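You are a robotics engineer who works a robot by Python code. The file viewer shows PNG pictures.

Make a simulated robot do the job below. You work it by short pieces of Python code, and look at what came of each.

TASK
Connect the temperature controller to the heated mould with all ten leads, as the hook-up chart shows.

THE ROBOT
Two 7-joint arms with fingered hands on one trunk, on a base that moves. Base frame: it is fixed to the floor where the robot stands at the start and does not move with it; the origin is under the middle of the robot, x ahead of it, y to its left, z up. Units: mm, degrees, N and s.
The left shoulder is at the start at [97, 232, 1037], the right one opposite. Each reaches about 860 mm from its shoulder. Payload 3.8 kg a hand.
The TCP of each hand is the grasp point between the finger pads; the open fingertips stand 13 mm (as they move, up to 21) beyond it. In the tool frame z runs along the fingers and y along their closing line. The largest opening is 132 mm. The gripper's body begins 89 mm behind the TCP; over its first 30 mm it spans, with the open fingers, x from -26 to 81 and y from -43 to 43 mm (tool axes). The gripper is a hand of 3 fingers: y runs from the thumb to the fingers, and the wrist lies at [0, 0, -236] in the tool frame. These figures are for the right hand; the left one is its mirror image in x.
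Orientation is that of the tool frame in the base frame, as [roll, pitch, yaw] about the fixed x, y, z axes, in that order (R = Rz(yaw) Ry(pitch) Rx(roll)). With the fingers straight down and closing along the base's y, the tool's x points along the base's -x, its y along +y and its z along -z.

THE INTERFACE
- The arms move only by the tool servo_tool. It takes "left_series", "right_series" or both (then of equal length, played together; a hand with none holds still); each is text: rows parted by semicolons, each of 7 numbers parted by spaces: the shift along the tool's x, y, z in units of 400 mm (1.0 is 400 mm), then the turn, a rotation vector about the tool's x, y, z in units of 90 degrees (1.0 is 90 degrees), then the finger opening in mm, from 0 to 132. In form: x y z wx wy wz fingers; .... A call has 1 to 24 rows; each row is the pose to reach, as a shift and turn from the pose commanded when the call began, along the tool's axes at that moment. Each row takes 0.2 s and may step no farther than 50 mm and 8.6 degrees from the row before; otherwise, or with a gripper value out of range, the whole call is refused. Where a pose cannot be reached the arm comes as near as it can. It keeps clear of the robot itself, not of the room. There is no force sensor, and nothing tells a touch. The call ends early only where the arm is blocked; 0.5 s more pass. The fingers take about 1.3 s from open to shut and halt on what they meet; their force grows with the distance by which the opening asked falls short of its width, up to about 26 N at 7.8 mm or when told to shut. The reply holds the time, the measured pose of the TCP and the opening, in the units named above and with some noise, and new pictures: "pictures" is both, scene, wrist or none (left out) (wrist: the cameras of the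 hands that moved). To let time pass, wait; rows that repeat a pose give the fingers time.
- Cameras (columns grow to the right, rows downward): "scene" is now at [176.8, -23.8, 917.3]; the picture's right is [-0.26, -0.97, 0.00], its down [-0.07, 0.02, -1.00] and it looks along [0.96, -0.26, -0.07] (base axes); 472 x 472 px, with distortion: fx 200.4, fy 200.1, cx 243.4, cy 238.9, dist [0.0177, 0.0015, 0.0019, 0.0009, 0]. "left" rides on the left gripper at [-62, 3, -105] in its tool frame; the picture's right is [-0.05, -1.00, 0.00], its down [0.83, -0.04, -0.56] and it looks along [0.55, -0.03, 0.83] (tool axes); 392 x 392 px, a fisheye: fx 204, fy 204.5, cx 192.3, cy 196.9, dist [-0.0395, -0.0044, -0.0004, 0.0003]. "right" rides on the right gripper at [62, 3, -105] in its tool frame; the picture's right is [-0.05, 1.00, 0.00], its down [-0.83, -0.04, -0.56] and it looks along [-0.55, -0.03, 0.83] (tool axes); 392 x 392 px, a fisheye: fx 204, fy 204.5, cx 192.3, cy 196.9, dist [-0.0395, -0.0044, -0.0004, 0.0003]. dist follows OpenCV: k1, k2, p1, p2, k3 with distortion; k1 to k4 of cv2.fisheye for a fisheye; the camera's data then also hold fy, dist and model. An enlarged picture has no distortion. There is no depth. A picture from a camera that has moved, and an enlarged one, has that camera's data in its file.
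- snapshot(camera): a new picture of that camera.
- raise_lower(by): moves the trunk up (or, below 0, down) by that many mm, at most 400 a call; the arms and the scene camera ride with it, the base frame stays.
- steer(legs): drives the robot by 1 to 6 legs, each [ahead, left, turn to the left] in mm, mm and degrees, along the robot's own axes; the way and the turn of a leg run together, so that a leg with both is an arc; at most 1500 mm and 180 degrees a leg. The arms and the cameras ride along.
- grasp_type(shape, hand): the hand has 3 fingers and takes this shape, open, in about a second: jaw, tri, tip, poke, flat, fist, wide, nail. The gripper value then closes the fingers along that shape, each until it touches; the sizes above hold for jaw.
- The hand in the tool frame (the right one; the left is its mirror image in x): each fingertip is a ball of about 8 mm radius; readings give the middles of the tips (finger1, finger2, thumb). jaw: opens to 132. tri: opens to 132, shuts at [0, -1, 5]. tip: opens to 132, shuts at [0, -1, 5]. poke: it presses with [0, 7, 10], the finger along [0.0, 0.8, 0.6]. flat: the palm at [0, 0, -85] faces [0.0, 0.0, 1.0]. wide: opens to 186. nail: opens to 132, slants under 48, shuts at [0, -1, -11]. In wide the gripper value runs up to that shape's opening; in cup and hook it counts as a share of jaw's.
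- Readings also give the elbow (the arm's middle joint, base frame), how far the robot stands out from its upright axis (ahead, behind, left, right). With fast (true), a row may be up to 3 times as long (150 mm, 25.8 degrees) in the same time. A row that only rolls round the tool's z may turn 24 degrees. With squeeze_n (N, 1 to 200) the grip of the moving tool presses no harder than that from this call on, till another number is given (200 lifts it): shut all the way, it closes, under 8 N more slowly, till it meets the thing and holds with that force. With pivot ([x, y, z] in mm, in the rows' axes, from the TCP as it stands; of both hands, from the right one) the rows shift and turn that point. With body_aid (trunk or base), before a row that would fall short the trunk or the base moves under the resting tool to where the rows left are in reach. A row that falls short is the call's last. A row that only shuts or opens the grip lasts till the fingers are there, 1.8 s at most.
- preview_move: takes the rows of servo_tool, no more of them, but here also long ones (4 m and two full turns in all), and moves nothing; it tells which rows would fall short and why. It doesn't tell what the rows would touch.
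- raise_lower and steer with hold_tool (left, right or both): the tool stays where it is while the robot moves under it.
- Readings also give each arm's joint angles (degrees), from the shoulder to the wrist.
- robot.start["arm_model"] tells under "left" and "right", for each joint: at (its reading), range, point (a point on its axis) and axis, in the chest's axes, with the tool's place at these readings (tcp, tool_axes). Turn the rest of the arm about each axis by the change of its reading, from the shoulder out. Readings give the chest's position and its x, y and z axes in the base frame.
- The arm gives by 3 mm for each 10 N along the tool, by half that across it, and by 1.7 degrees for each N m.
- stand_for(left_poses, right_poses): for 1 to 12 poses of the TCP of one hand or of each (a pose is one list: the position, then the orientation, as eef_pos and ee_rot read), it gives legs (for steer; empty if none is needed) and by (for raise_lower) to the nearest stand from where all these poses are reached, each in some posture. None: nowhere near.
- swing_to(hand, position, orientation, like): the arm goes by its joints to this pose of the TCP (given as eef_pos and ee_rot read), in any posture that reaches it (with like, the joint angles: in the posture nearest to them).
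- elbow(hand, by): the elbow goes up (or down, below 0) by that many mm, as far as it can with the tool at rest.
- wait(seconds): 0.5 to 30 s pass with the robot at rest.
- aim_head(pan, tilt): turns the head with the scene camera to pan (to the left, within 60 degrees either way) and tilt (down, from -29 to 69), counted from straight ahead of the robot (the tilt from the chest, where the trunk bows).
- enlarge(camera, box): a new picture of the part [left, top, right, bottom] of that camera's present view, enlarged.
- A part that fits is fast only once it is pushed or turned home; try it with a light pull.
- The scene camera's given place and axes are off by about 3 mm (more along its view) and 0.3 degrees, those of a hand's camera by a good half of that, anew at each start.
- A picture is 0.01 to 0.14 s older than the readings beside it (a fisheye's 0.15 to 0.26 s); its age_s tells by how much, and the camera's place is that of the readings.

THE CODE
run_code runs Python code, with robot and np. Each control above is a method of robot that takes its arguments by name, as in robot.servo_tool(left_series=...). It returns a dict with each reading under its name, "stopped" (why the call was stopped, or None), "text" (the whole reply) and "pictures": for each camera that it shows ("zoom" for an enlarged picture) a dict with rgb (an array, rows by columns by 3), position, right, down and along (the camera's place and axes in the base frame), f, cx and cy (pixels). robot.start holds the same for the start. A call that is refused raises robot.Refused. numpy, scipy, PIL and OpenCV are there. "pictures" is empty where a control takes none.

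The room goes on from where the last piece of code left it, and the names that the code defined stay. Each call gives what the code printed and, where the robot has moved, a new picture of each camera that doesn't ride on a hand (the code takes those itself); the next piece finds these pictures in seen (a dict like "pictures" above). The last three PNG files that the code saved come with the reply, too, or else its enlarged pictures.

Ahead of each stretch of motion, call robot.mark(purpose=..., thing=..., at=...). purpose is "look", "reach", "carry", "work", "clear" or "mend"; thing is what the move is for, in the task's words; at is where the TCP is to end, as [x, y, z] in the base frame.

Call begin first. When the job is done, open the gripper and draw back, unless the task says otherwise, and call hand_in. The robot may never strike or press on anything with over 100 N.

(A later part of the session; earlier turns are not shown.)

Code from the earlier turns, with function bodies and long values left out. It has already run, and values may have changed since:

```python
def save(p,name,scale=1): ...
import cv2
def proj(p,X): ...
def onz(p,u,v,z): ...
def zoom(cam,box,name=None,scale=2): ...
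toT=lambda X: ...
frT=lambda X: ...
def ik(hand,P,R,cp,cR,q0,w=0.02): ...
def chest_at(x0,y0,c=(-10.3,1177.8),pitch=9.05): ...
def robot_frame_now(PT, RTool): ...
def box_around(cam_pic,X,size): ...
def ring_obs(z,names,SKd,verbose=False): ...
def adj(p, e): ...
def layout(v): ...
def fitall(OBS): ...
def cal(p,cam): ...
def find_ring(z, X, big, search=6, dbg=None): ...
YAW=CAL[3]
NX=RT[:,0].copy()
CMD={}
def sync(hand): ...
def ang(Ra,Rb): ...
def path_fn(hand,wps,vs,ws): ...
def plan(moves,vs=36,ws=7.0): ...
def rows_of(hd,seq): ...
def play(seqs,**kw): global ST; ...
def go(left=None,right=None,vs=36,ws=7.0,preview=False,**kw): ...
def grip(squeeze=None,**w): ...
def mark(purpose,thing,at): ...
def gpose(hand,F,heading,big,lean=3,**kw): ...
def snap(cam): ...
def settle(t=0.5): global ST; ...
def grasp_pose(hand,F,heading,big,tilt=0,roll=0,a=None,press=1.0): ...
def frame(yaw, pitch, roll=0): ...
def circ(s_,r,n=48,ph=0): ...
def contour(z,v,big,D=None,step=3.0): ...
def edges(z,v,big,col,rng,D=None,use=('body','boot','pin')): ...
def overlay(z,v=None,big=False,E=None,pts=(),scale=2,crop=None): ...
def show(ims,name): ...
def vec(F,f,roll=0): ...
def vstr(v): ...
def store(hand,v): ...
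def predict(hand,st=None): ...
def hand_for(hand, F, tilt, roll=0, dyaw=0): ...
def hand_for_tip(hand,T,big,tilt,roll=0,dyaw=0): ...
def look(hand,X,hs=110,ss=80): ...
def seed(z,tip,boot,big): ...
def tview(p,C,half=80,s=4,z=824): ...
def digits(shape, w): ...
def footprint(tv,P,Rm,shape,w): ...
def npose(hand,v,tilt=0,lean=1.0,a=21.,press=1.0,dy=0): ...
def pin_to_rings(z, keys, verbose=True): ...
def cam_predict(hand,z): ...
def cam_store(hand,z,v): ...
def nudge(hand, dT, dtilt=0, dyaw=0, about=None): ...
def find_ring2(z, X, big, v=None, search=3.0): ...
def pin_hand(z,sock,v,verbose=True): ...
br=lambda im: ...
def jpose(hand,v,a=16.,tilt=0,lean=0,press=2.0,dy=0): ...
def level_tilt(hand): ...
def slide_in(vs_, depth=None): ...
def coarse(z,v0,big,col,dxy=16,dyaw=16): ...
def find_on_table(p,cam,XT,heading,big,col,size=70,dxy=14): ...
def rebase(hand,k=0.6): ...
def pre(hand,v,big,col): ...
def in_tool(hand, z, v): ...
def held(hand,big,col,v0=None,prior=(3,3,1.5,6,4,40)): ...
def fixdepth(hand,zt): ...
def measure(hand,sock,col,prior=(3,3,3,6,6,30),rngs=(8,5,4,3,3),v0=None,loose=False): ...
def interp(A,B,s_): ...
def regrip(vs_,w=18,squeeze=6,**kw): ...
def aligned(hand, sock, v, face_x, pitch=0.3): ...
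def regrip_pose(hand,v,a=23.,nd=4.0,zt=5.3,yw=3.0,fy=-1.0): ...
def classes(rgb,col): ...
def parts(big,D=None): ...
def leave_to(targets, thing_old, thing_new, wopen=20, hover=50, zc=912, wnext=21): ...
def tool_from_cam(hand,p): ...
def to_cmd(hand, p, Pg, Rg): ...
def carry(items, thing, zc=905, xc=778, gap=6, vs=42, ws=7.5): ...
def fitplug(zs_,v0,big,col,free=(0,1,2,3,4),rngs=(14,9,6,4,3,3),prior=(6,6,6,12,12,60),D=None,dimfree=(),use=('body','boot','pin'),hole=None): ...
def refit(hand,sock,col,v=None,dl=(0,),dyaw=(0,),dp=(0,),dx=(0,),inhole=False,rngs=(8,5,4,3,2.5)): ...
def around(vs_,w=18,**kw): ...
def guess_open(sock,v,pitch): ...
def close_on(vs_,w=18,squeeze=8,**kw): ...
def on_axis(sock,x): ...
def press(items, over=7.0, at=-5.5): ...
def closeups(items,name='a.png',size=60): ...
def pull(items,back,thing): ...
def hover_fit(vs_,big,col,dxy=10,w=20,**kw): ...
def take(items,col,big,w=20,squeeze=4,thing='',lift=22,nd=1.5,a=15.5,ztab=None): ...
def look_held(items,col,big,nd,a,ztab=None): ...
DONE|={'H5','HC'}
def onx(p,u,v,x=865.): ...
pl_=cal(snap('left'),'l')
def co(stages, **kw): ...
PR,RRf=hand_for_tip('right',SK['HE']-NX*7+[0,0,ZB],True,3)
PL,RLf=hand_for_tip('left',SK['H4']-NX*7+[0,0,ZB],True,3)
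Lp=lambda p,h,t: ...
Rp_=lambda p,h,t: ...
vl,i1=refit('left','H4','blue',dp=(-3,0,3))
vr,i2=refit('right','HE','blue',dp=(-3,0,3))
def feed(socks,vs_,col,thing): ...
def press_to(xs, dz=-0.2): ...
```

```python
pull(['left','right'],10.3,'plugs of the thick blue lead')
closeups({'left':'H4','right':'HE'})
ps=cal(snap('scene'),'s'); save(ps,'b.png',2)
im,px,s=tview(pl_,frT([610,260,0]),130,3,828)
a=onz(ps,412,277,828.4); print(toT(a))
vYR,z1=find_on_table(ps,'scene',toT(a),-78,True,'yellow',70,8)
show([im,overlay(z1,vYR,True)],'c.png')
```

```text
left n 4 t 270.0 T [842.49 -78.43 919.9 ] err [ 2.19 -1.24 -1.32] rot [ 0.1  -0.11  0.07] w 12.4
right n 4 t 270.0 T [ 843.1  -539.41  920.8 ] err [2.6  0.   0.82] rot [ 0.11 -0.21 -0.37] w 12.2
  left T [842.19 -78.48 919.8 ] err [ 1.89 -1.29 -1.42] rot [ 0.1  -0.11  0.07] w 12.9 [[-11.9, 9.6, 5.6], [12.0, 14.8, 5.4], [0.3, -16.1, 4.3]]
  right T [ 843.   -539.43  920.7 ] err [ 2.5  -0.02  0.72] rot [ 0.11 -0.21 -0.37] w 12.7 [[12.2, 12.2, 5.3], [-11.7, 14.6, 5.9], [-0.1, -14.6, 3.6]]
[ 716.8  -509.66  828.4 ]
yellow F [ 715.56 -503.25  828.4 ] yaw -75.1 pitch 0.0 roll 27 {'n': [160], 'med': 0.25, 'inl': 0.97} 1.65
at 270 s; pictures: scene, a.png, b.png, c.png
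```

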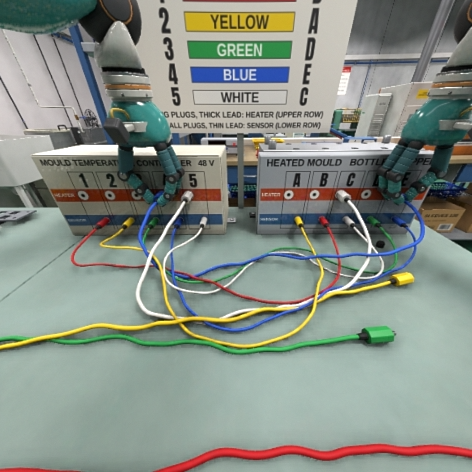

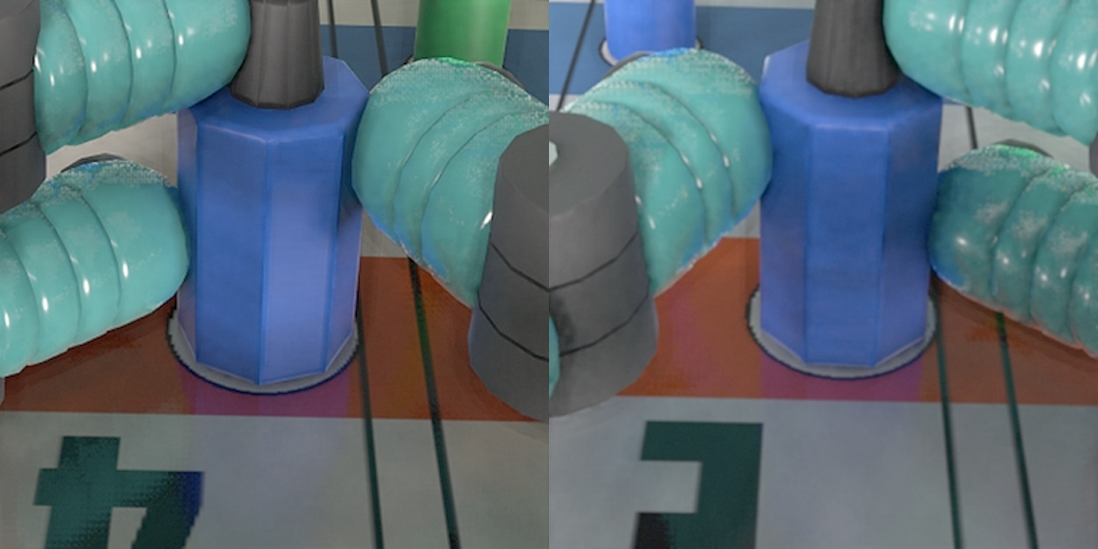

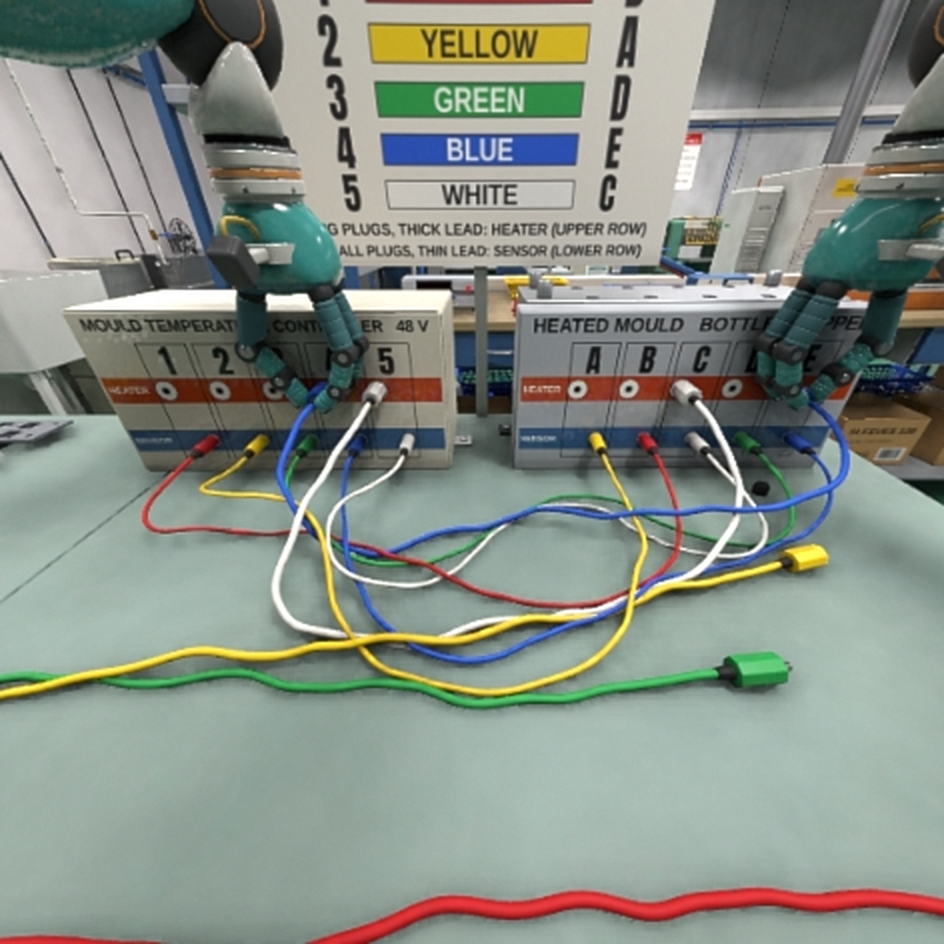

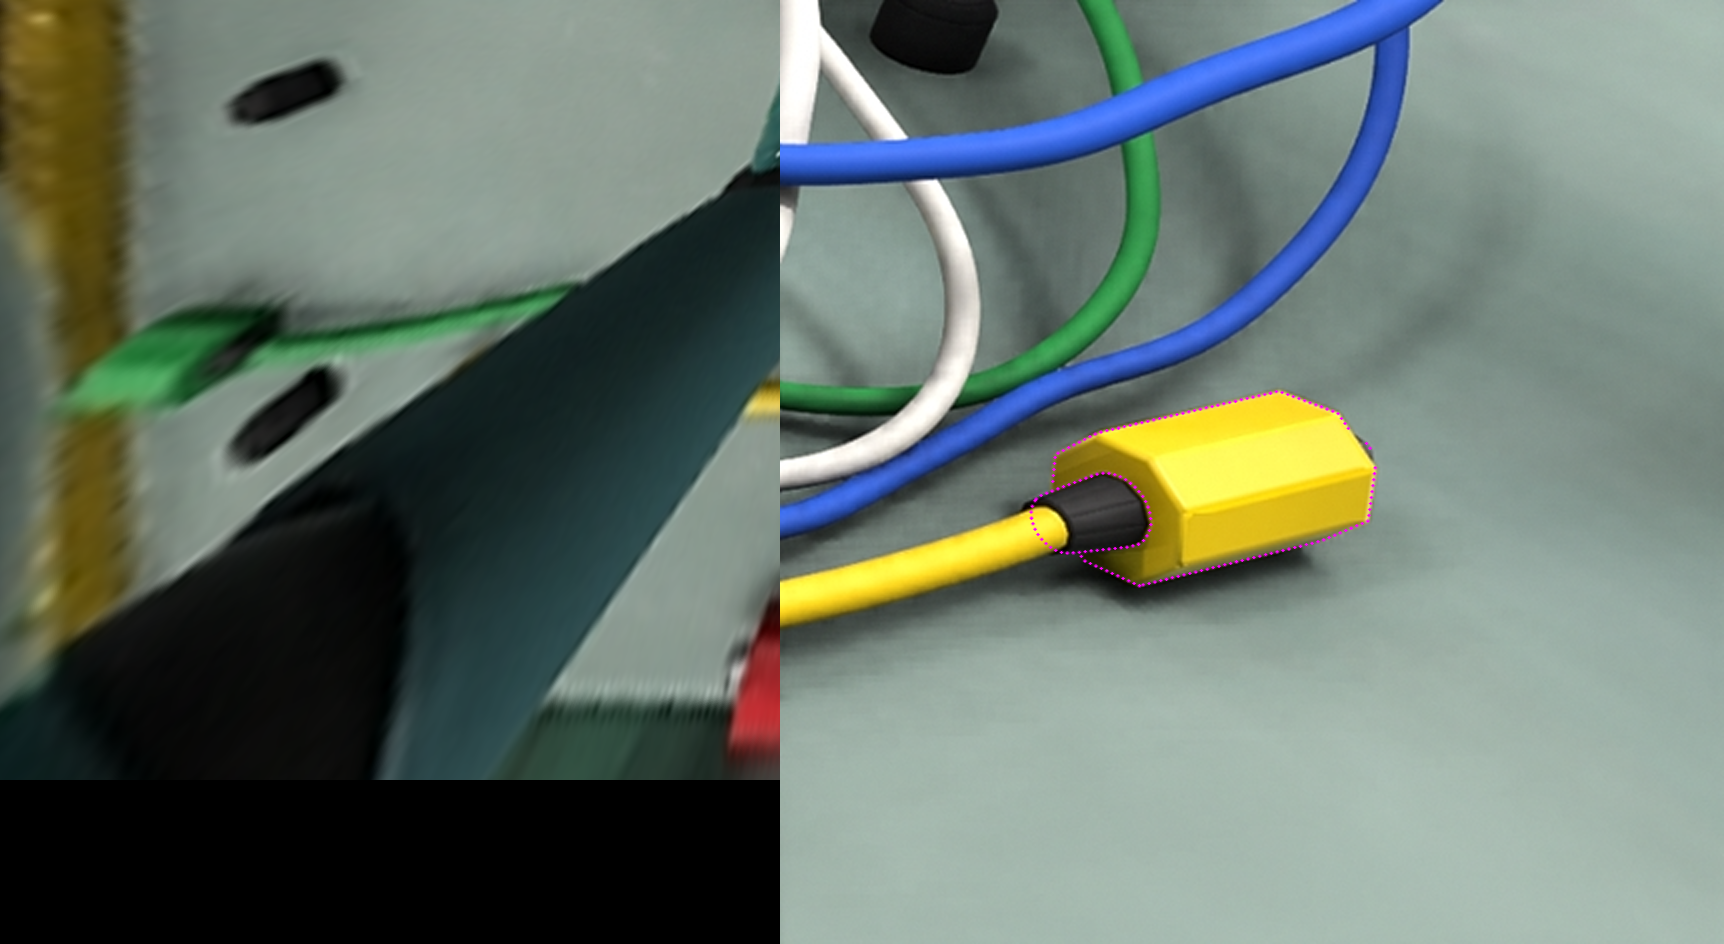

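```python
DONE|={'H4','HE'}
GB=dict(a=22,tilt=3,press=1.2)
vYL=np.r_[frT([582,236,828.4]),YAW+95,0,22.5]
def leave_to(targets,thing_old,thing_new,wopen=26,hover=42,zc=957,wnext=28):
    mark('clear',thing_old,CMD[next(iter(targets))][0]+[0,0,35])
    grip(squeeze=12,**{hd:wopen for hd in targets}); mv={}
    for hd,(Pg,Rg) in targets.items():
        P,Rm=CMD[hd]; P1=P+frT([-8,0,32]); Ph=Pg+[0,0,hover]
        Pm=P1+(Ph-P1)*0.6; Pm[2]=zc; t=toT(Pm); t[0]=min(t[0],760); Pm=frT(t)
        mv[hd]=[(P1,Rm,wopen,26),(Pm,interp((P,Rm),(Pg,Rg),0.62)[1],wnext),(Ph,Rg,wnext)]
    mark('reach',thing_new,targets[next(iter(targets))][0])
    go(**mv,vs=42,ws=7.5); settle()
leave_to({'left':jpose('left',vYL,**GB),'right':jpose('right',vYR,**GB)},'plugs of the thick blue lead','plugs of the thick yellow lead')
H=hover_fit({'left':vYL,'right':vYR},True,'yellow',14,28,**GB)
show([overlay(H['left'][0]),overlay(H['right'][0])],'b.png')
```

```text
left n 1 t 271.5 T [839.87 -76.87 921.4 ] err [-0.43  0.32  0.18] rot [ 0.1  -0.11 -0.03] w 26.7
right n 1 t 271.5 T [ 840.8 -538.5  920.4] err [0.3  0.91 0.42] rot [ 0.09 -0.01 -0.37] w 26.2
left n 23 t 276.5 T [585.13 214.47 875.2 ] err [ 1.18  0.81 -0.71] rot [-0.08 -0.21 -0.24] w 27.6
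right n 23 t 276.5 T [ 708.62 -479.83  875.8 ] err [-1.18  1.75 -0.11] rot [ 0.32 -0.02 -0.12] w 28.0
  left T [585.21 214.59 875.  ] err [ 1.26  0.92 -0.91] rot [ 0.22 -0.18 -0.34] w 27.6 [[-12.5, 21.0, 4.6], [11.7, 22.3, 4.0], [-0.1, -22.5, 3.8]]
  right T [ 708.85 -479.99  876.  ] err [-0.94  1.59  0.09] rot [ 0.32 -0.02 -0.12] w 28.0 [[11.7, 22.3, 5.2], [-11.6, 22.1, 4.6], [-0.1, -22.4, 3.9]]
yellow F [608.91 239.2  828.4 ] yaw 90.1 pitch 0.0 roll 64 {'n': [100], 'med': 0.19, 'inl': 0.98} 0.88
yellow F [ 714.86 -503.24  828.4 ] yaw -75.4 pitch 0.0 roll 27 {'n': [88], 'med': 0.28, 'inl': 0.92} 1.62
at 277 s; pictures: scene, a.png, b.png
```

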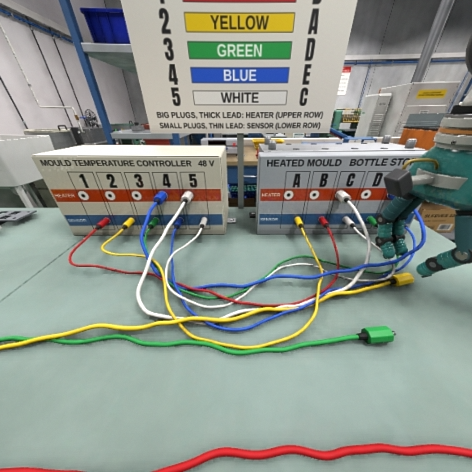

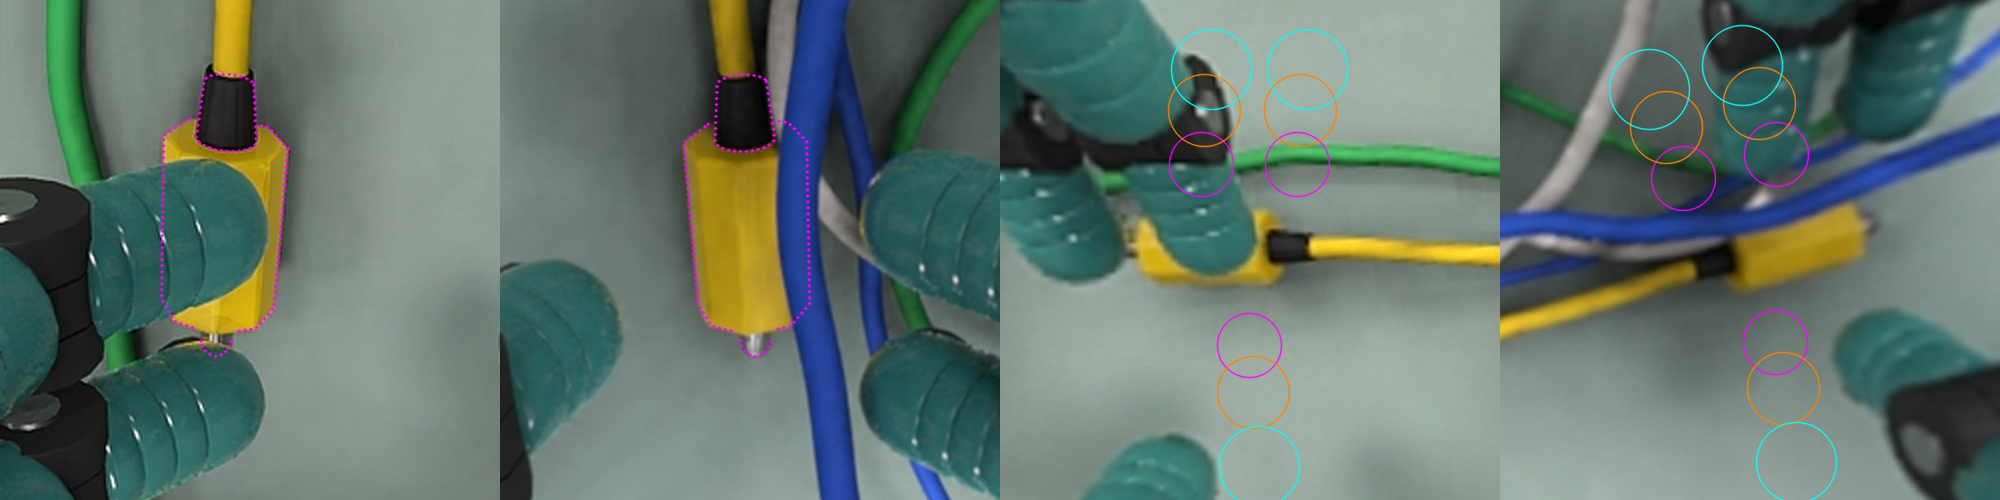

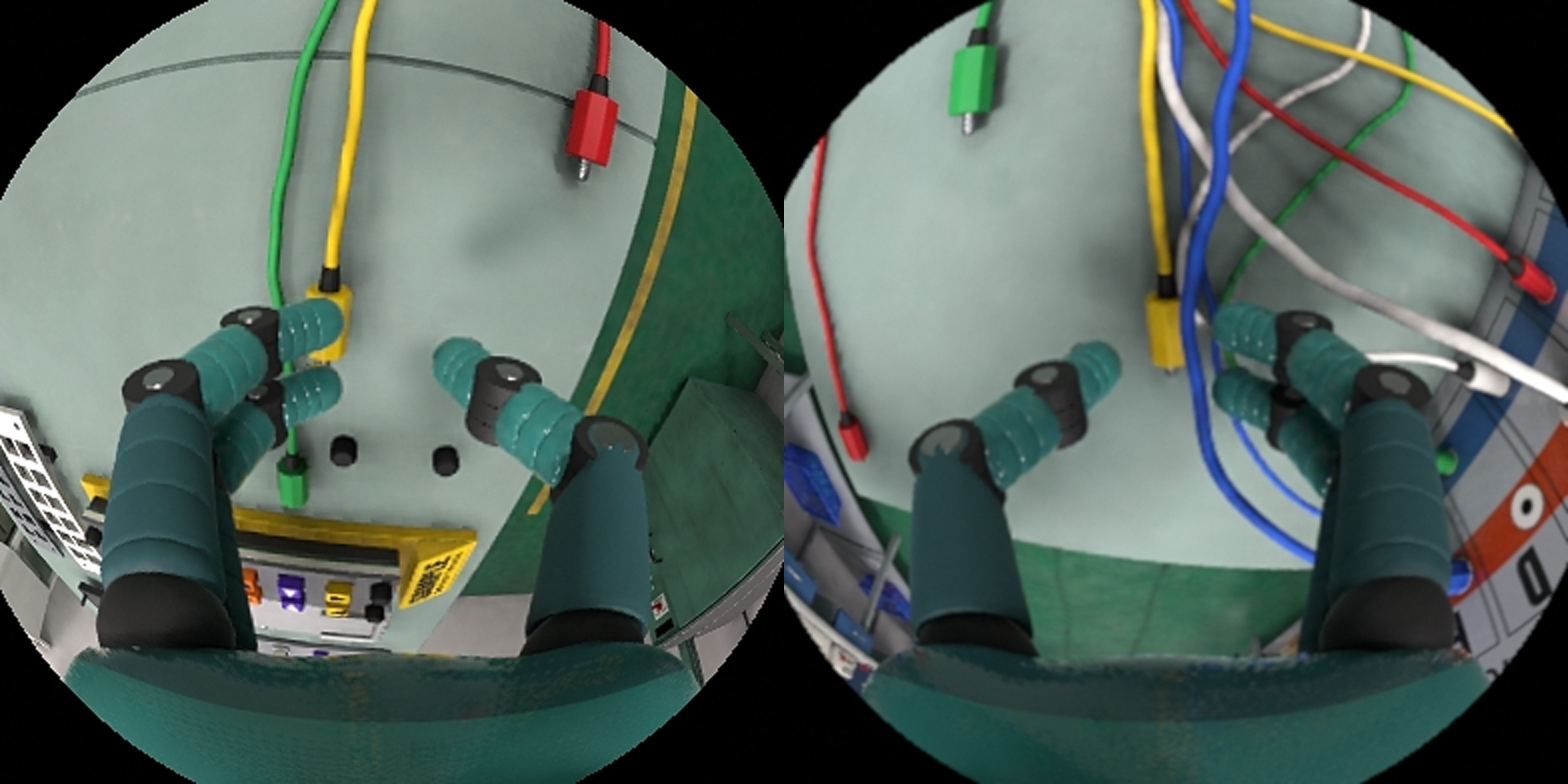

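```python
ps=cal(snap('scene'),'s'); pr_=H['right'][0]
zs=cal(zoom('scene',[320,200,440,320]),'s'); zh=cal(zoom('right',[130,40,300,210+0]),'r'); zh2=cal(zoom('right',[140,140,290,290]),'r')
show([overlay(zs),overlay(zh2)],'a.png')
# blue cord in the hand picture, traced at several heights and thrown into the scene picture
im=overlay(zs); cols={845:(255,0,0),855:(255,255,0),865:(0,255,255),875:(255,0,255)}
for (u,v) in ((1243,20),(1222,130),(1212,210),(1192,290),(1192,330),(1200,400),(1208,460),(1240,505),(1280,540)):
    out=[]
    for zz,c in cols.items():
        X=onz(pr_,(u-784)/2,v/2,zz); q=proj(zs,X)*2; cv2.circle(im,(int(q[0]),int(q[1])),3,c,-1); out.append(toT(X)[:2].round(0))
    print(out)
show([im],'b.png')
```

```text
[array([ 709., -367.]), array([ 708., -370.]), array([ 707., -374.]), array([ 706., -378.])]
[array([ 711., -409.]), array([ 710., -409.]), array([ 708., -410.]), array([ 707., -410.])]
[array([ 714., -436.]), array([ 712., -434.]), array([ 711., -433.]), array([ 710., -431.])]
[array([ 714., -465.]), array([ 713., -461.]), array([ 711., -458.]), array([ 710., -454.])]
[array([ 718., -480.]), array([ 716., -475.]), array([ 714., -470.]), array([ 712., -466.])]
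[array([ 728., -511.]), array([ 726., -503.]), array([ 723., -496.]), array([ 721., -489.])]
[array([ 741., -544.]), array([ 737., -534.]), array([ 734., -524.]), array([ 730., -514.])]
[array([ 767., -574.]), array([ 761., -562.]), array([ 756., -550.]), array([ 750., -538.])]
[array([ 804., -605.]), array([ 796., -590.]), array([ 787., -576.]), array([ 779., -561.])]
at 277 s; pictures: a.png, b.png
```

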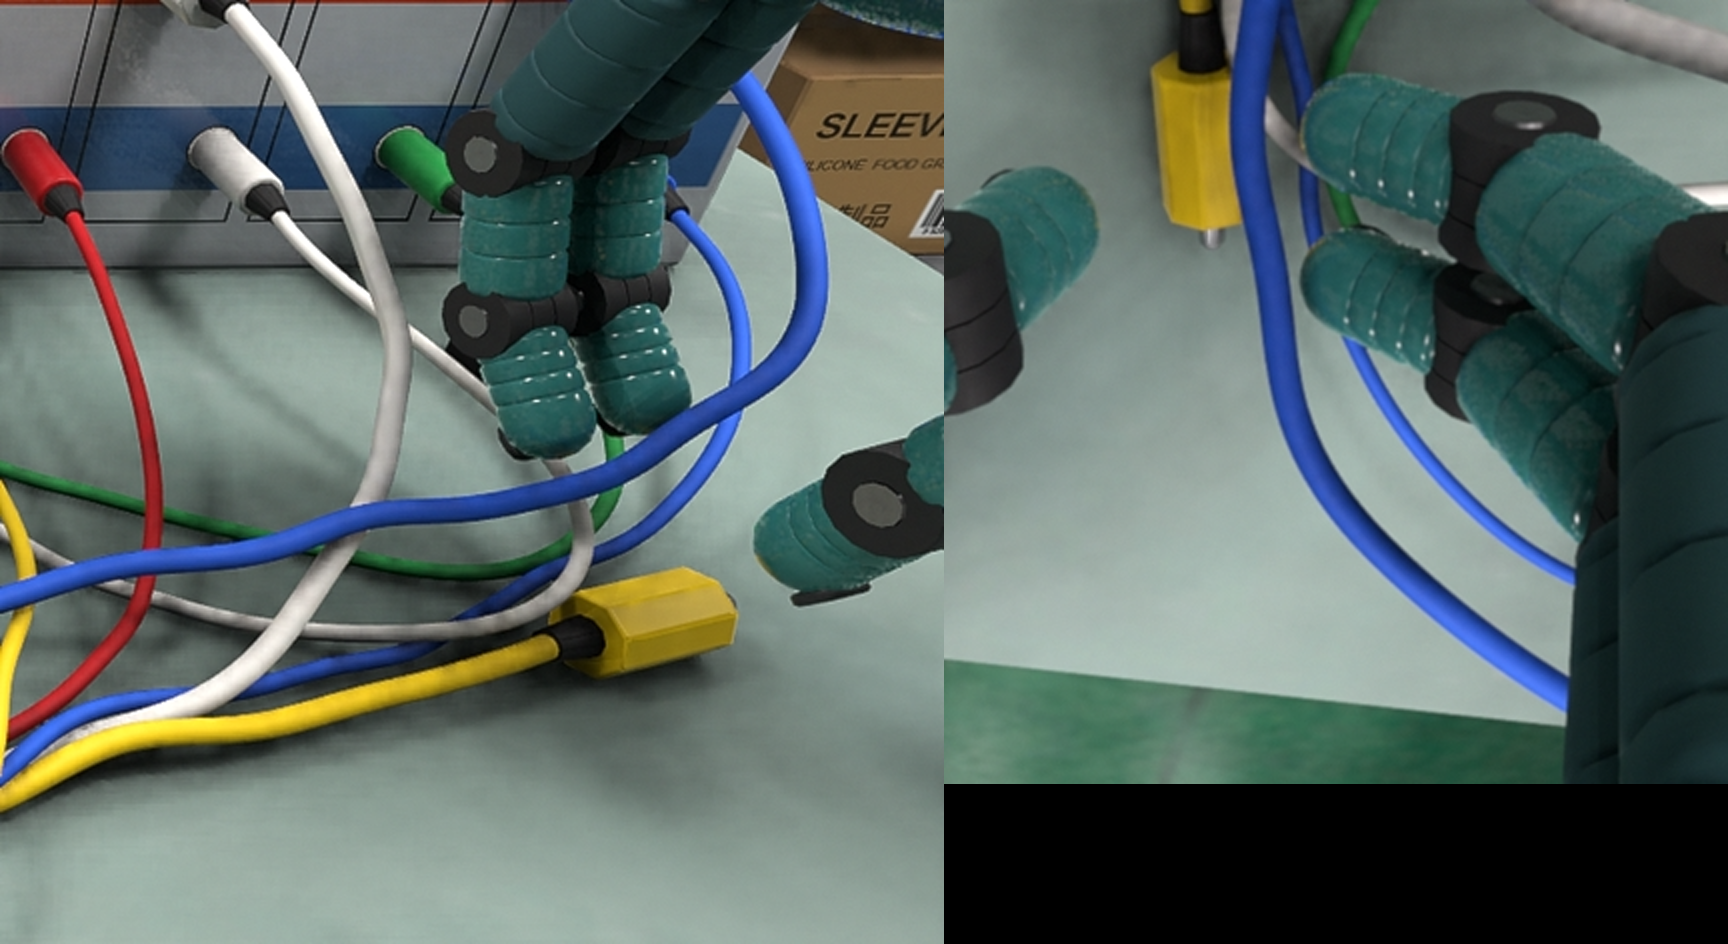

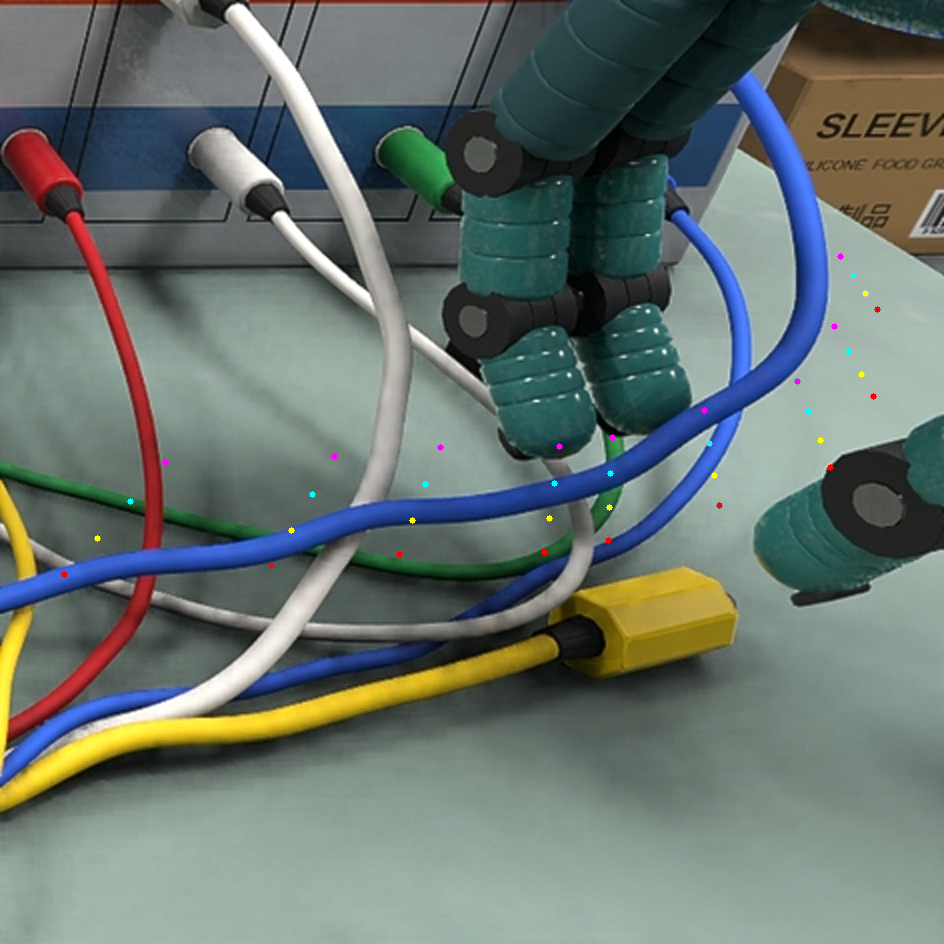

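```python
p,_,v=H['left']; Pc,Rc=to_cmd('left',p,*jpose('left',v,**GB)); f=frame(v[3],0)[:,0]; side=Rc[:,1]*[1,1,0]
print(toT(Pc),toT(side))
A=Pc-f*27-side*7.0
mark('mend','right plug of the thick yellow lead, get clear of the blue cord',CMD['right'][0]+frT([-30,0,30]))
go(left=[(A+[0,0,20],Rc,24,14),(A+[0,0,0.4],Rc,24,8),(Pc-f*25+side*0.5+[0,0,0.3],Rc,24,6),(Pc+[0,0,0.3],Rc,24,10)],
   right=[(*nudge('right',[8,2,32]),26,12),(*nudge('right',[-30,-7,33]),26,14)]); settle()
ps=cal(snap('scene'),'s'); zs=cal(zoom('scene',[320,200,440,320]),'s')
pr_=cal(snap('right'),'r'); pl_=cal(snap('left'),'l')
vYL,z=find_on_table(pl_,'left',toT(v[:3]),v[3]-YAW,True,'yellow',130,6)
show([overlay(zs),overlay(pr_)],'b.png'); show([overlay(z,vYL,True)],'a.png')
```

```text
[607.89 215.29 834.48] [1.   0.01 0.  ]
left n 9 t 279.4 T [608.12 216.61 835.1 ] err [0.23 1.32 0.32] rot [-0.    0.1  -0.23] w 23.2
right n 9 t 279.4 T [ 680.88 -487.71  907.7 ] err [ 1.08  0.88 -1.21] rot [ 0.34 -0.12 -0.12] w 27.5
  left T [608.1  216.71 835.  ] err [0.21 1.42 0.22] rot [ 0.3   0.   -0.23] w 23.3 [[-11.5, 20.6, 5.1], [11.7, 20.6, 5.0], [0.0, -21.6, 4.2]]
  right T [ 680.94 -487.49  908.  ] err [ 1.15  1.09 -0.91] rot [ 0.32 -0.02 -0.12] w 27.5 [[12.1, 21.8, 4.6], [-11.6, 22.1, 4.6], [-0.1, -22.4, 3.9]]
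yellow F [607.8  239.92 828.4 ] yaw 90.3 pitch 0.0 roll 21 {'n': [155], 'med': 0.28, 'inl': 0.91} 1.7
at 280 s; pictures: scene, b.png, a.png
```

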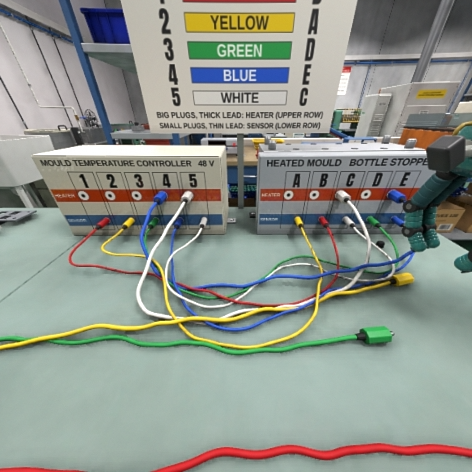

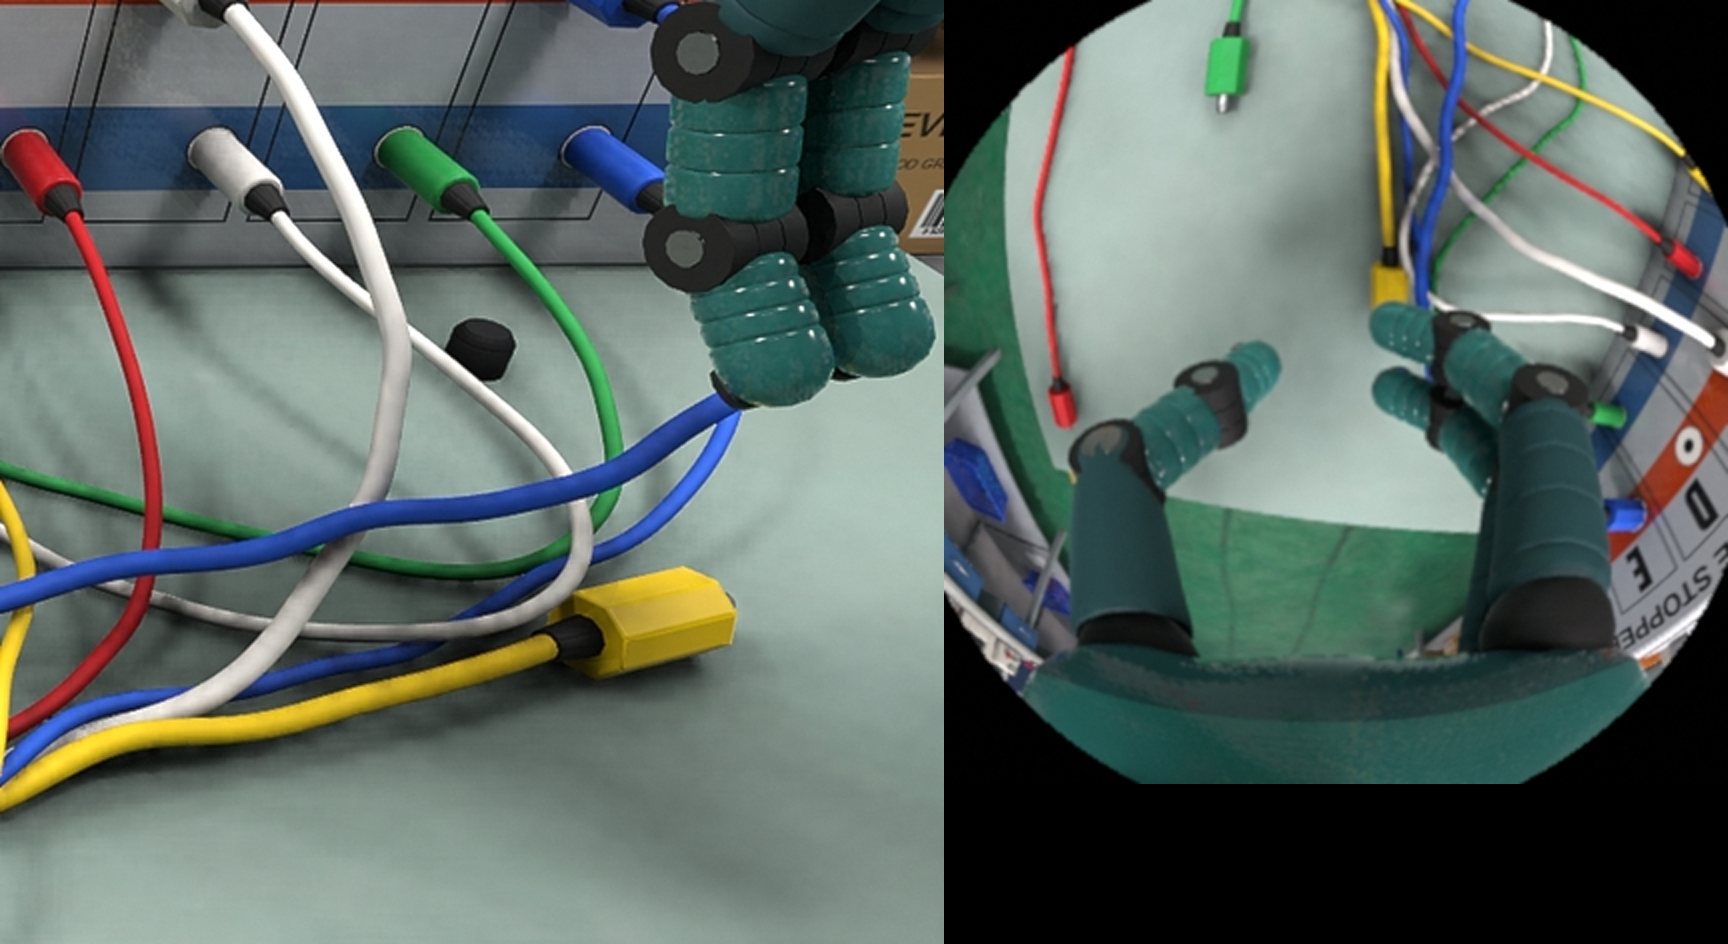

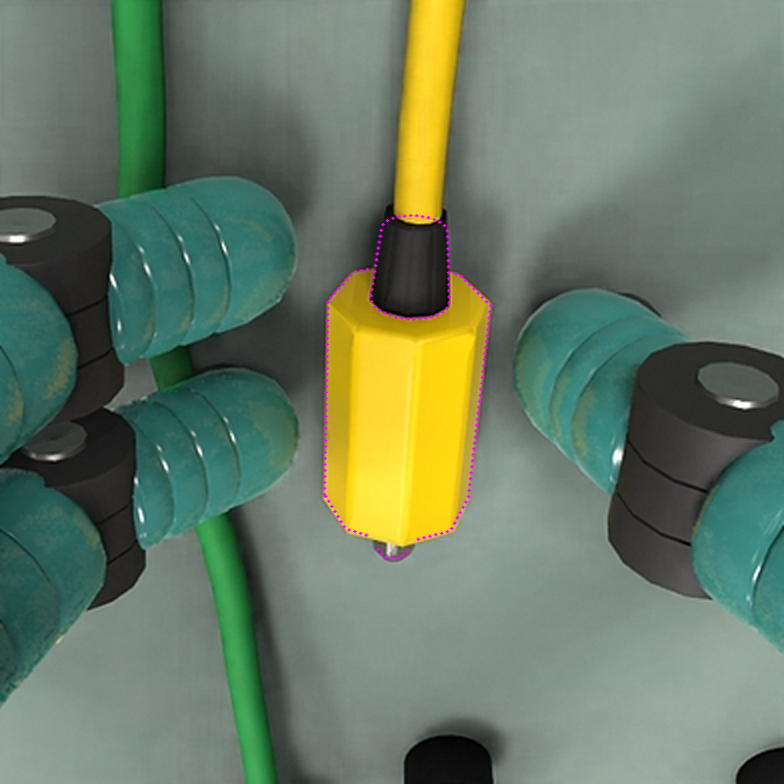

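```python
zh=cal(zoom('right',box_around(pr_,frT([722,-465,828]),90)),'r'); p_old=H['right'][0]
im=overlay(zh); cols={822:(255,0,0),830:(255,255,0),838:(0,255,255),846:(255,0,255)}
for nm,pts in {'white':((555,460),(580,505),(583,560),(560,600),(500,625)),'blue':((470,615),(540,578),(600,553),(640,535),(690,490))}.items():
    for (u,v) in pts:
        out=[]
        for zz,c in cols.items():
            X=onz(zs,u/2,v/2,zz); q=proj(zh,X)*2; out.append(toT(X)[:2].round(0))
            if nm=='white': cv2.circle(im,(int(q[0]),int(q[1])),3,c,-1)
            else: cv2.drawMarker(im,(int(q[0]),int(q[1])),c,cv2.MARKER_CROSS,8,1)
        print(nm,out)
show([im],'a.png')
```

```text
white [array([ 774., -514.]), array([ 763., -504.]), array([ 753., -495.]), array([ 743., -485.])]
white [array([ 757., -509.]), array([ 747., -499.]), array([ 737., -490.]), array([ 728., -481.])]
white [array([ 738., -497.]), array([ 729., -488.]), array([ 720., -479.]), array([ 711., -470.])]
white [array([ 725., -484.]), array([ 716., -476.]), array([ 708., -467.]), array([ 699., -459.])]
white [array([ 718., -467.]), array([ 709., -459.]), array([ 701., -451.]), array([ 692., -443.])]
blue [array([ 721., -462.]), array([ 712., -455.]), array([ 704., -447.]), array([ 695., -439.])]
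blue [array([ 732., -484.]), array([ 723., -476.]), array([ 714., -467.]), array([ 705., -459.])]
blue [array([ 740., -503.]), array([ 731., -493.]), array([ 722., -484.]), array([ 713., -475.])]
blue [array([ 746., -516.]), array([ 737., -506.]), array([ 727., -496.]), array([ 718., -487.])]
blue [array([ 762., -538.]), array([ 752., -528.]), array([ 742., -517.]), array([ 732., -507.])]
at 280 s; pictures: a.png
```

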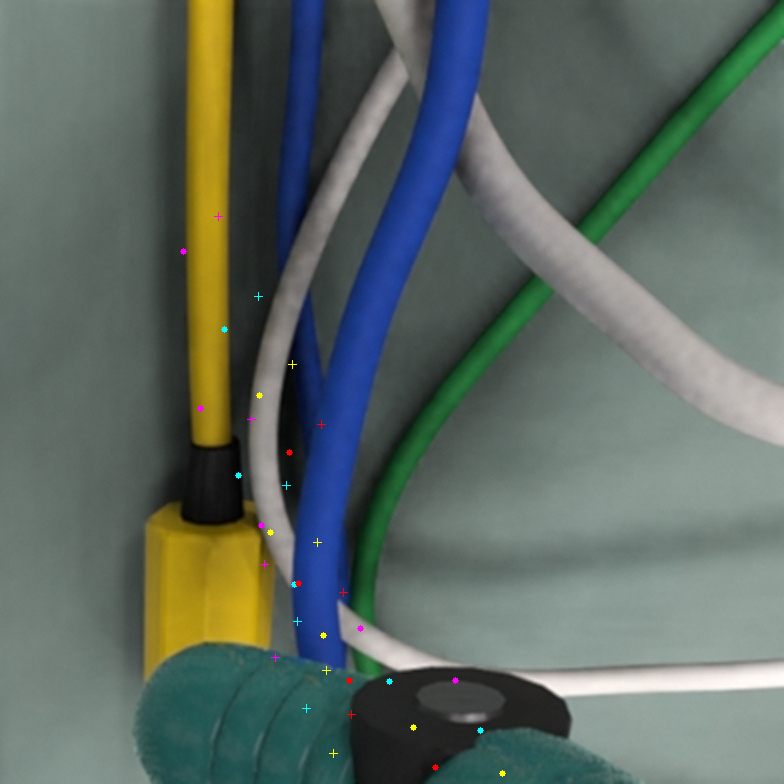

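```python
v=H['right'][2]; Pc,Rc=to_cmd('right',pr_,*jpose('right',v,**GB)); f=frame(v[3],0)[:,0]; side=Rc[:,1]*[1,1,0]
print(toT(Pc),toT(side))
Q=lambda lat,a,dz:Pc+side*lat+f*(22-a)+[0,0,dz]
mark('reach','right plug of the thick yellow lead',Pc)
go(right=[(Q(-26,-18,36),Rc,25,20),(Q(-6,-27,10),Rc,25,14),(Q(0,-25,0.6),Rc,25,8),(Q(0,0,0.3),Rc,25,10),(Q(0,22,0.3),Rc,25,9)]); settle()
ps=cal(snap('scene'),'s'); zs=cal(zoom('scene',[320,200,440,320]),'s')
pr_=cal(snap('right'),'r')
vYR,z=find_on_table(pr_,'right',toT(v[:3]),v[3]-YAW,True,'yellow',130,8)
show([overlay(zs),overlay(pr_)],'b.png'); show([overlay(z,vYR,True)],'a.png')
```

```text
[ 709.12 -481.34  833.94] [0.97 0.25 0.  ]
right n 12 t 282.5 T [ 709.57 -480.07  834.2 ] err [ 0.45  1.27 -0.04] rot [ 0.12 -0.07 -0.23] w 26.4
  left T [608.01 216.69 835.1 ] err [0.11 1.4  0.32] rot [ 0.3   0.   -0.23] w 23.4 [[-11.5, 20.6, 5.1], [11.7, 20.6, 5.0], [0.0, -21.6, 4.2]]
  right T [ 709.57 -480.07  834.5 ] err [0.45 1.27 0.26] rot [ 0.24 -0.14 -0.12] w 25.9 [[12.2, 19.9, 4.5], [-12.2, 21.0, 5.1], [-0.2, -22.5, 4.5]]
yellow F [ 717.88 -501.16  828.4 ] yaw -74.8 pitch 0.0 roll 32 {'n': [128], 'med': 0.51, 'inl': 0.73} 1.7
at 283 s; pictures: scene, b.png, a.png
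```

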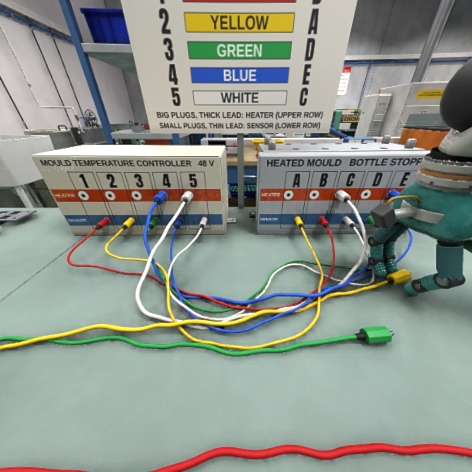

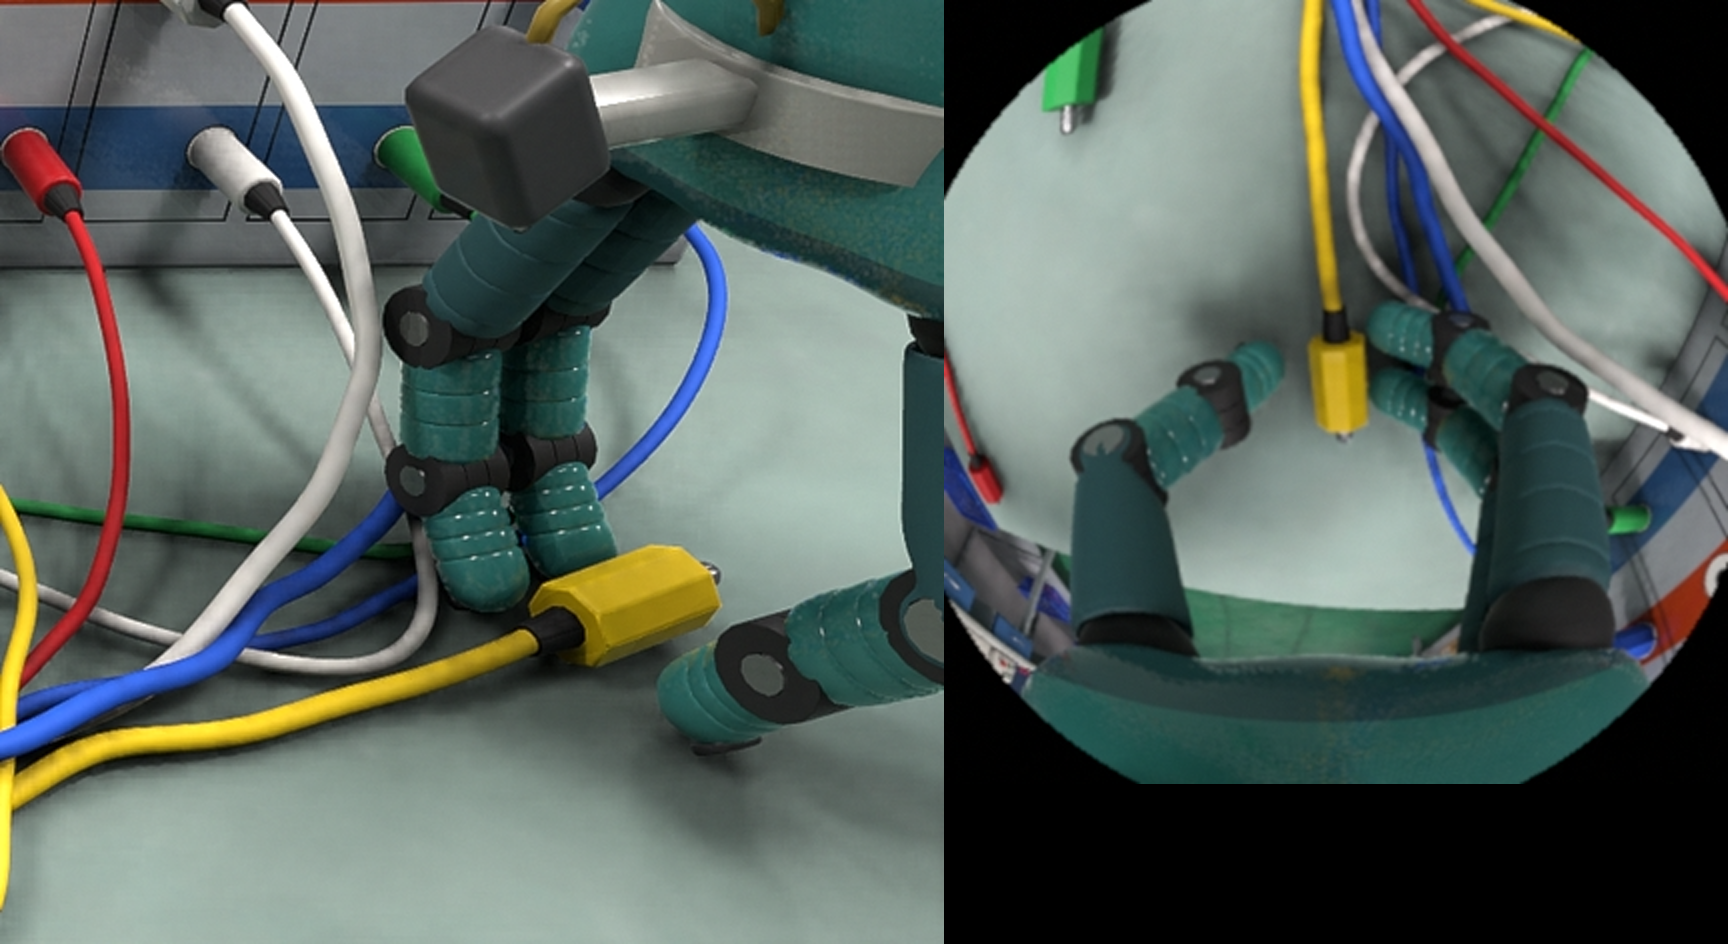

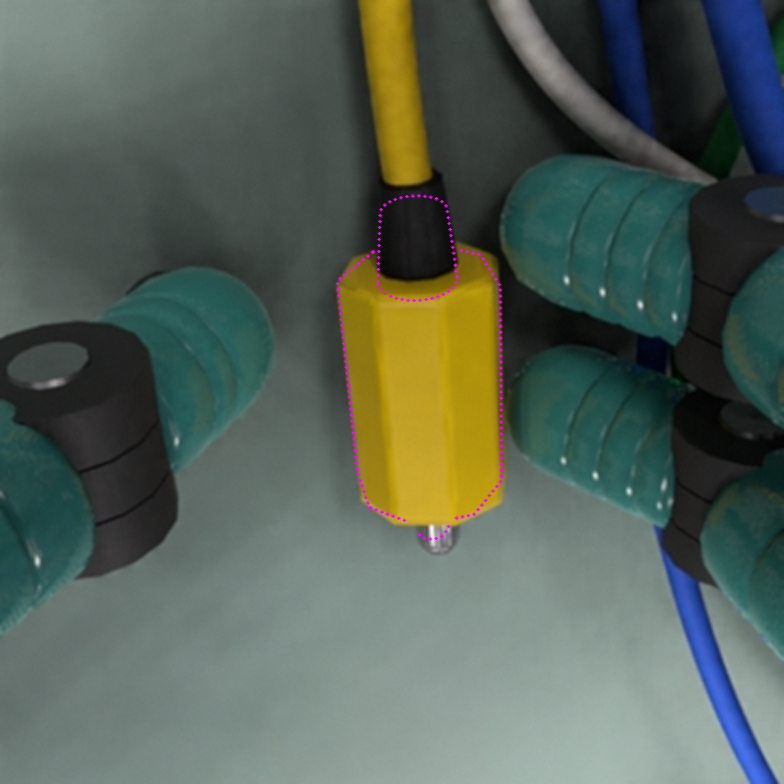

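```python
z2=cal(zoom('scene',box_around(ps,vYR[:3]+frT([-3,12,0]),50)),'s'); best=[]
for pit in (4,9,14):
    for rl in (0,10,22,35):
        v0=vYR.copy(); v0[4]=pit; v0[2]=828.4+28*np.sin(np.radians(pit)); v0[5]=rl
        vv,info,E=fitplug([z,z2],v0,True,'yellow',rngs=(12,8,5,3,3),prior=(4,4,4,8,8,30),use=('body','boot')); best.append((sum(info['n'])*info['inl']/(0.5+info['med']),vv,info))
best.sort(key=lambda t:-t[0]); _,vv,info=best[0]; print(vstr(vv),info,[round(b[0]) for b in best])
in_tool('right',z,vv)
show([overlay(z,vv,True),overlay(z2,vv,True)],'a.png')
```

```text
F [ 718.46 -501.11  832.03] yaw -73.9 pitch 8.5 roll 9 {'n': [109, 173], 'med': 0.38, 'inl': 0.9} [288, 286, 285, 285, 283, 281, 278, 278, 277, 276, 268, 268]
right in hand F [-22.78   4.61   4.62] yaw 1.5 nose-down -5.4
at 283 s; pictures: a.png
```

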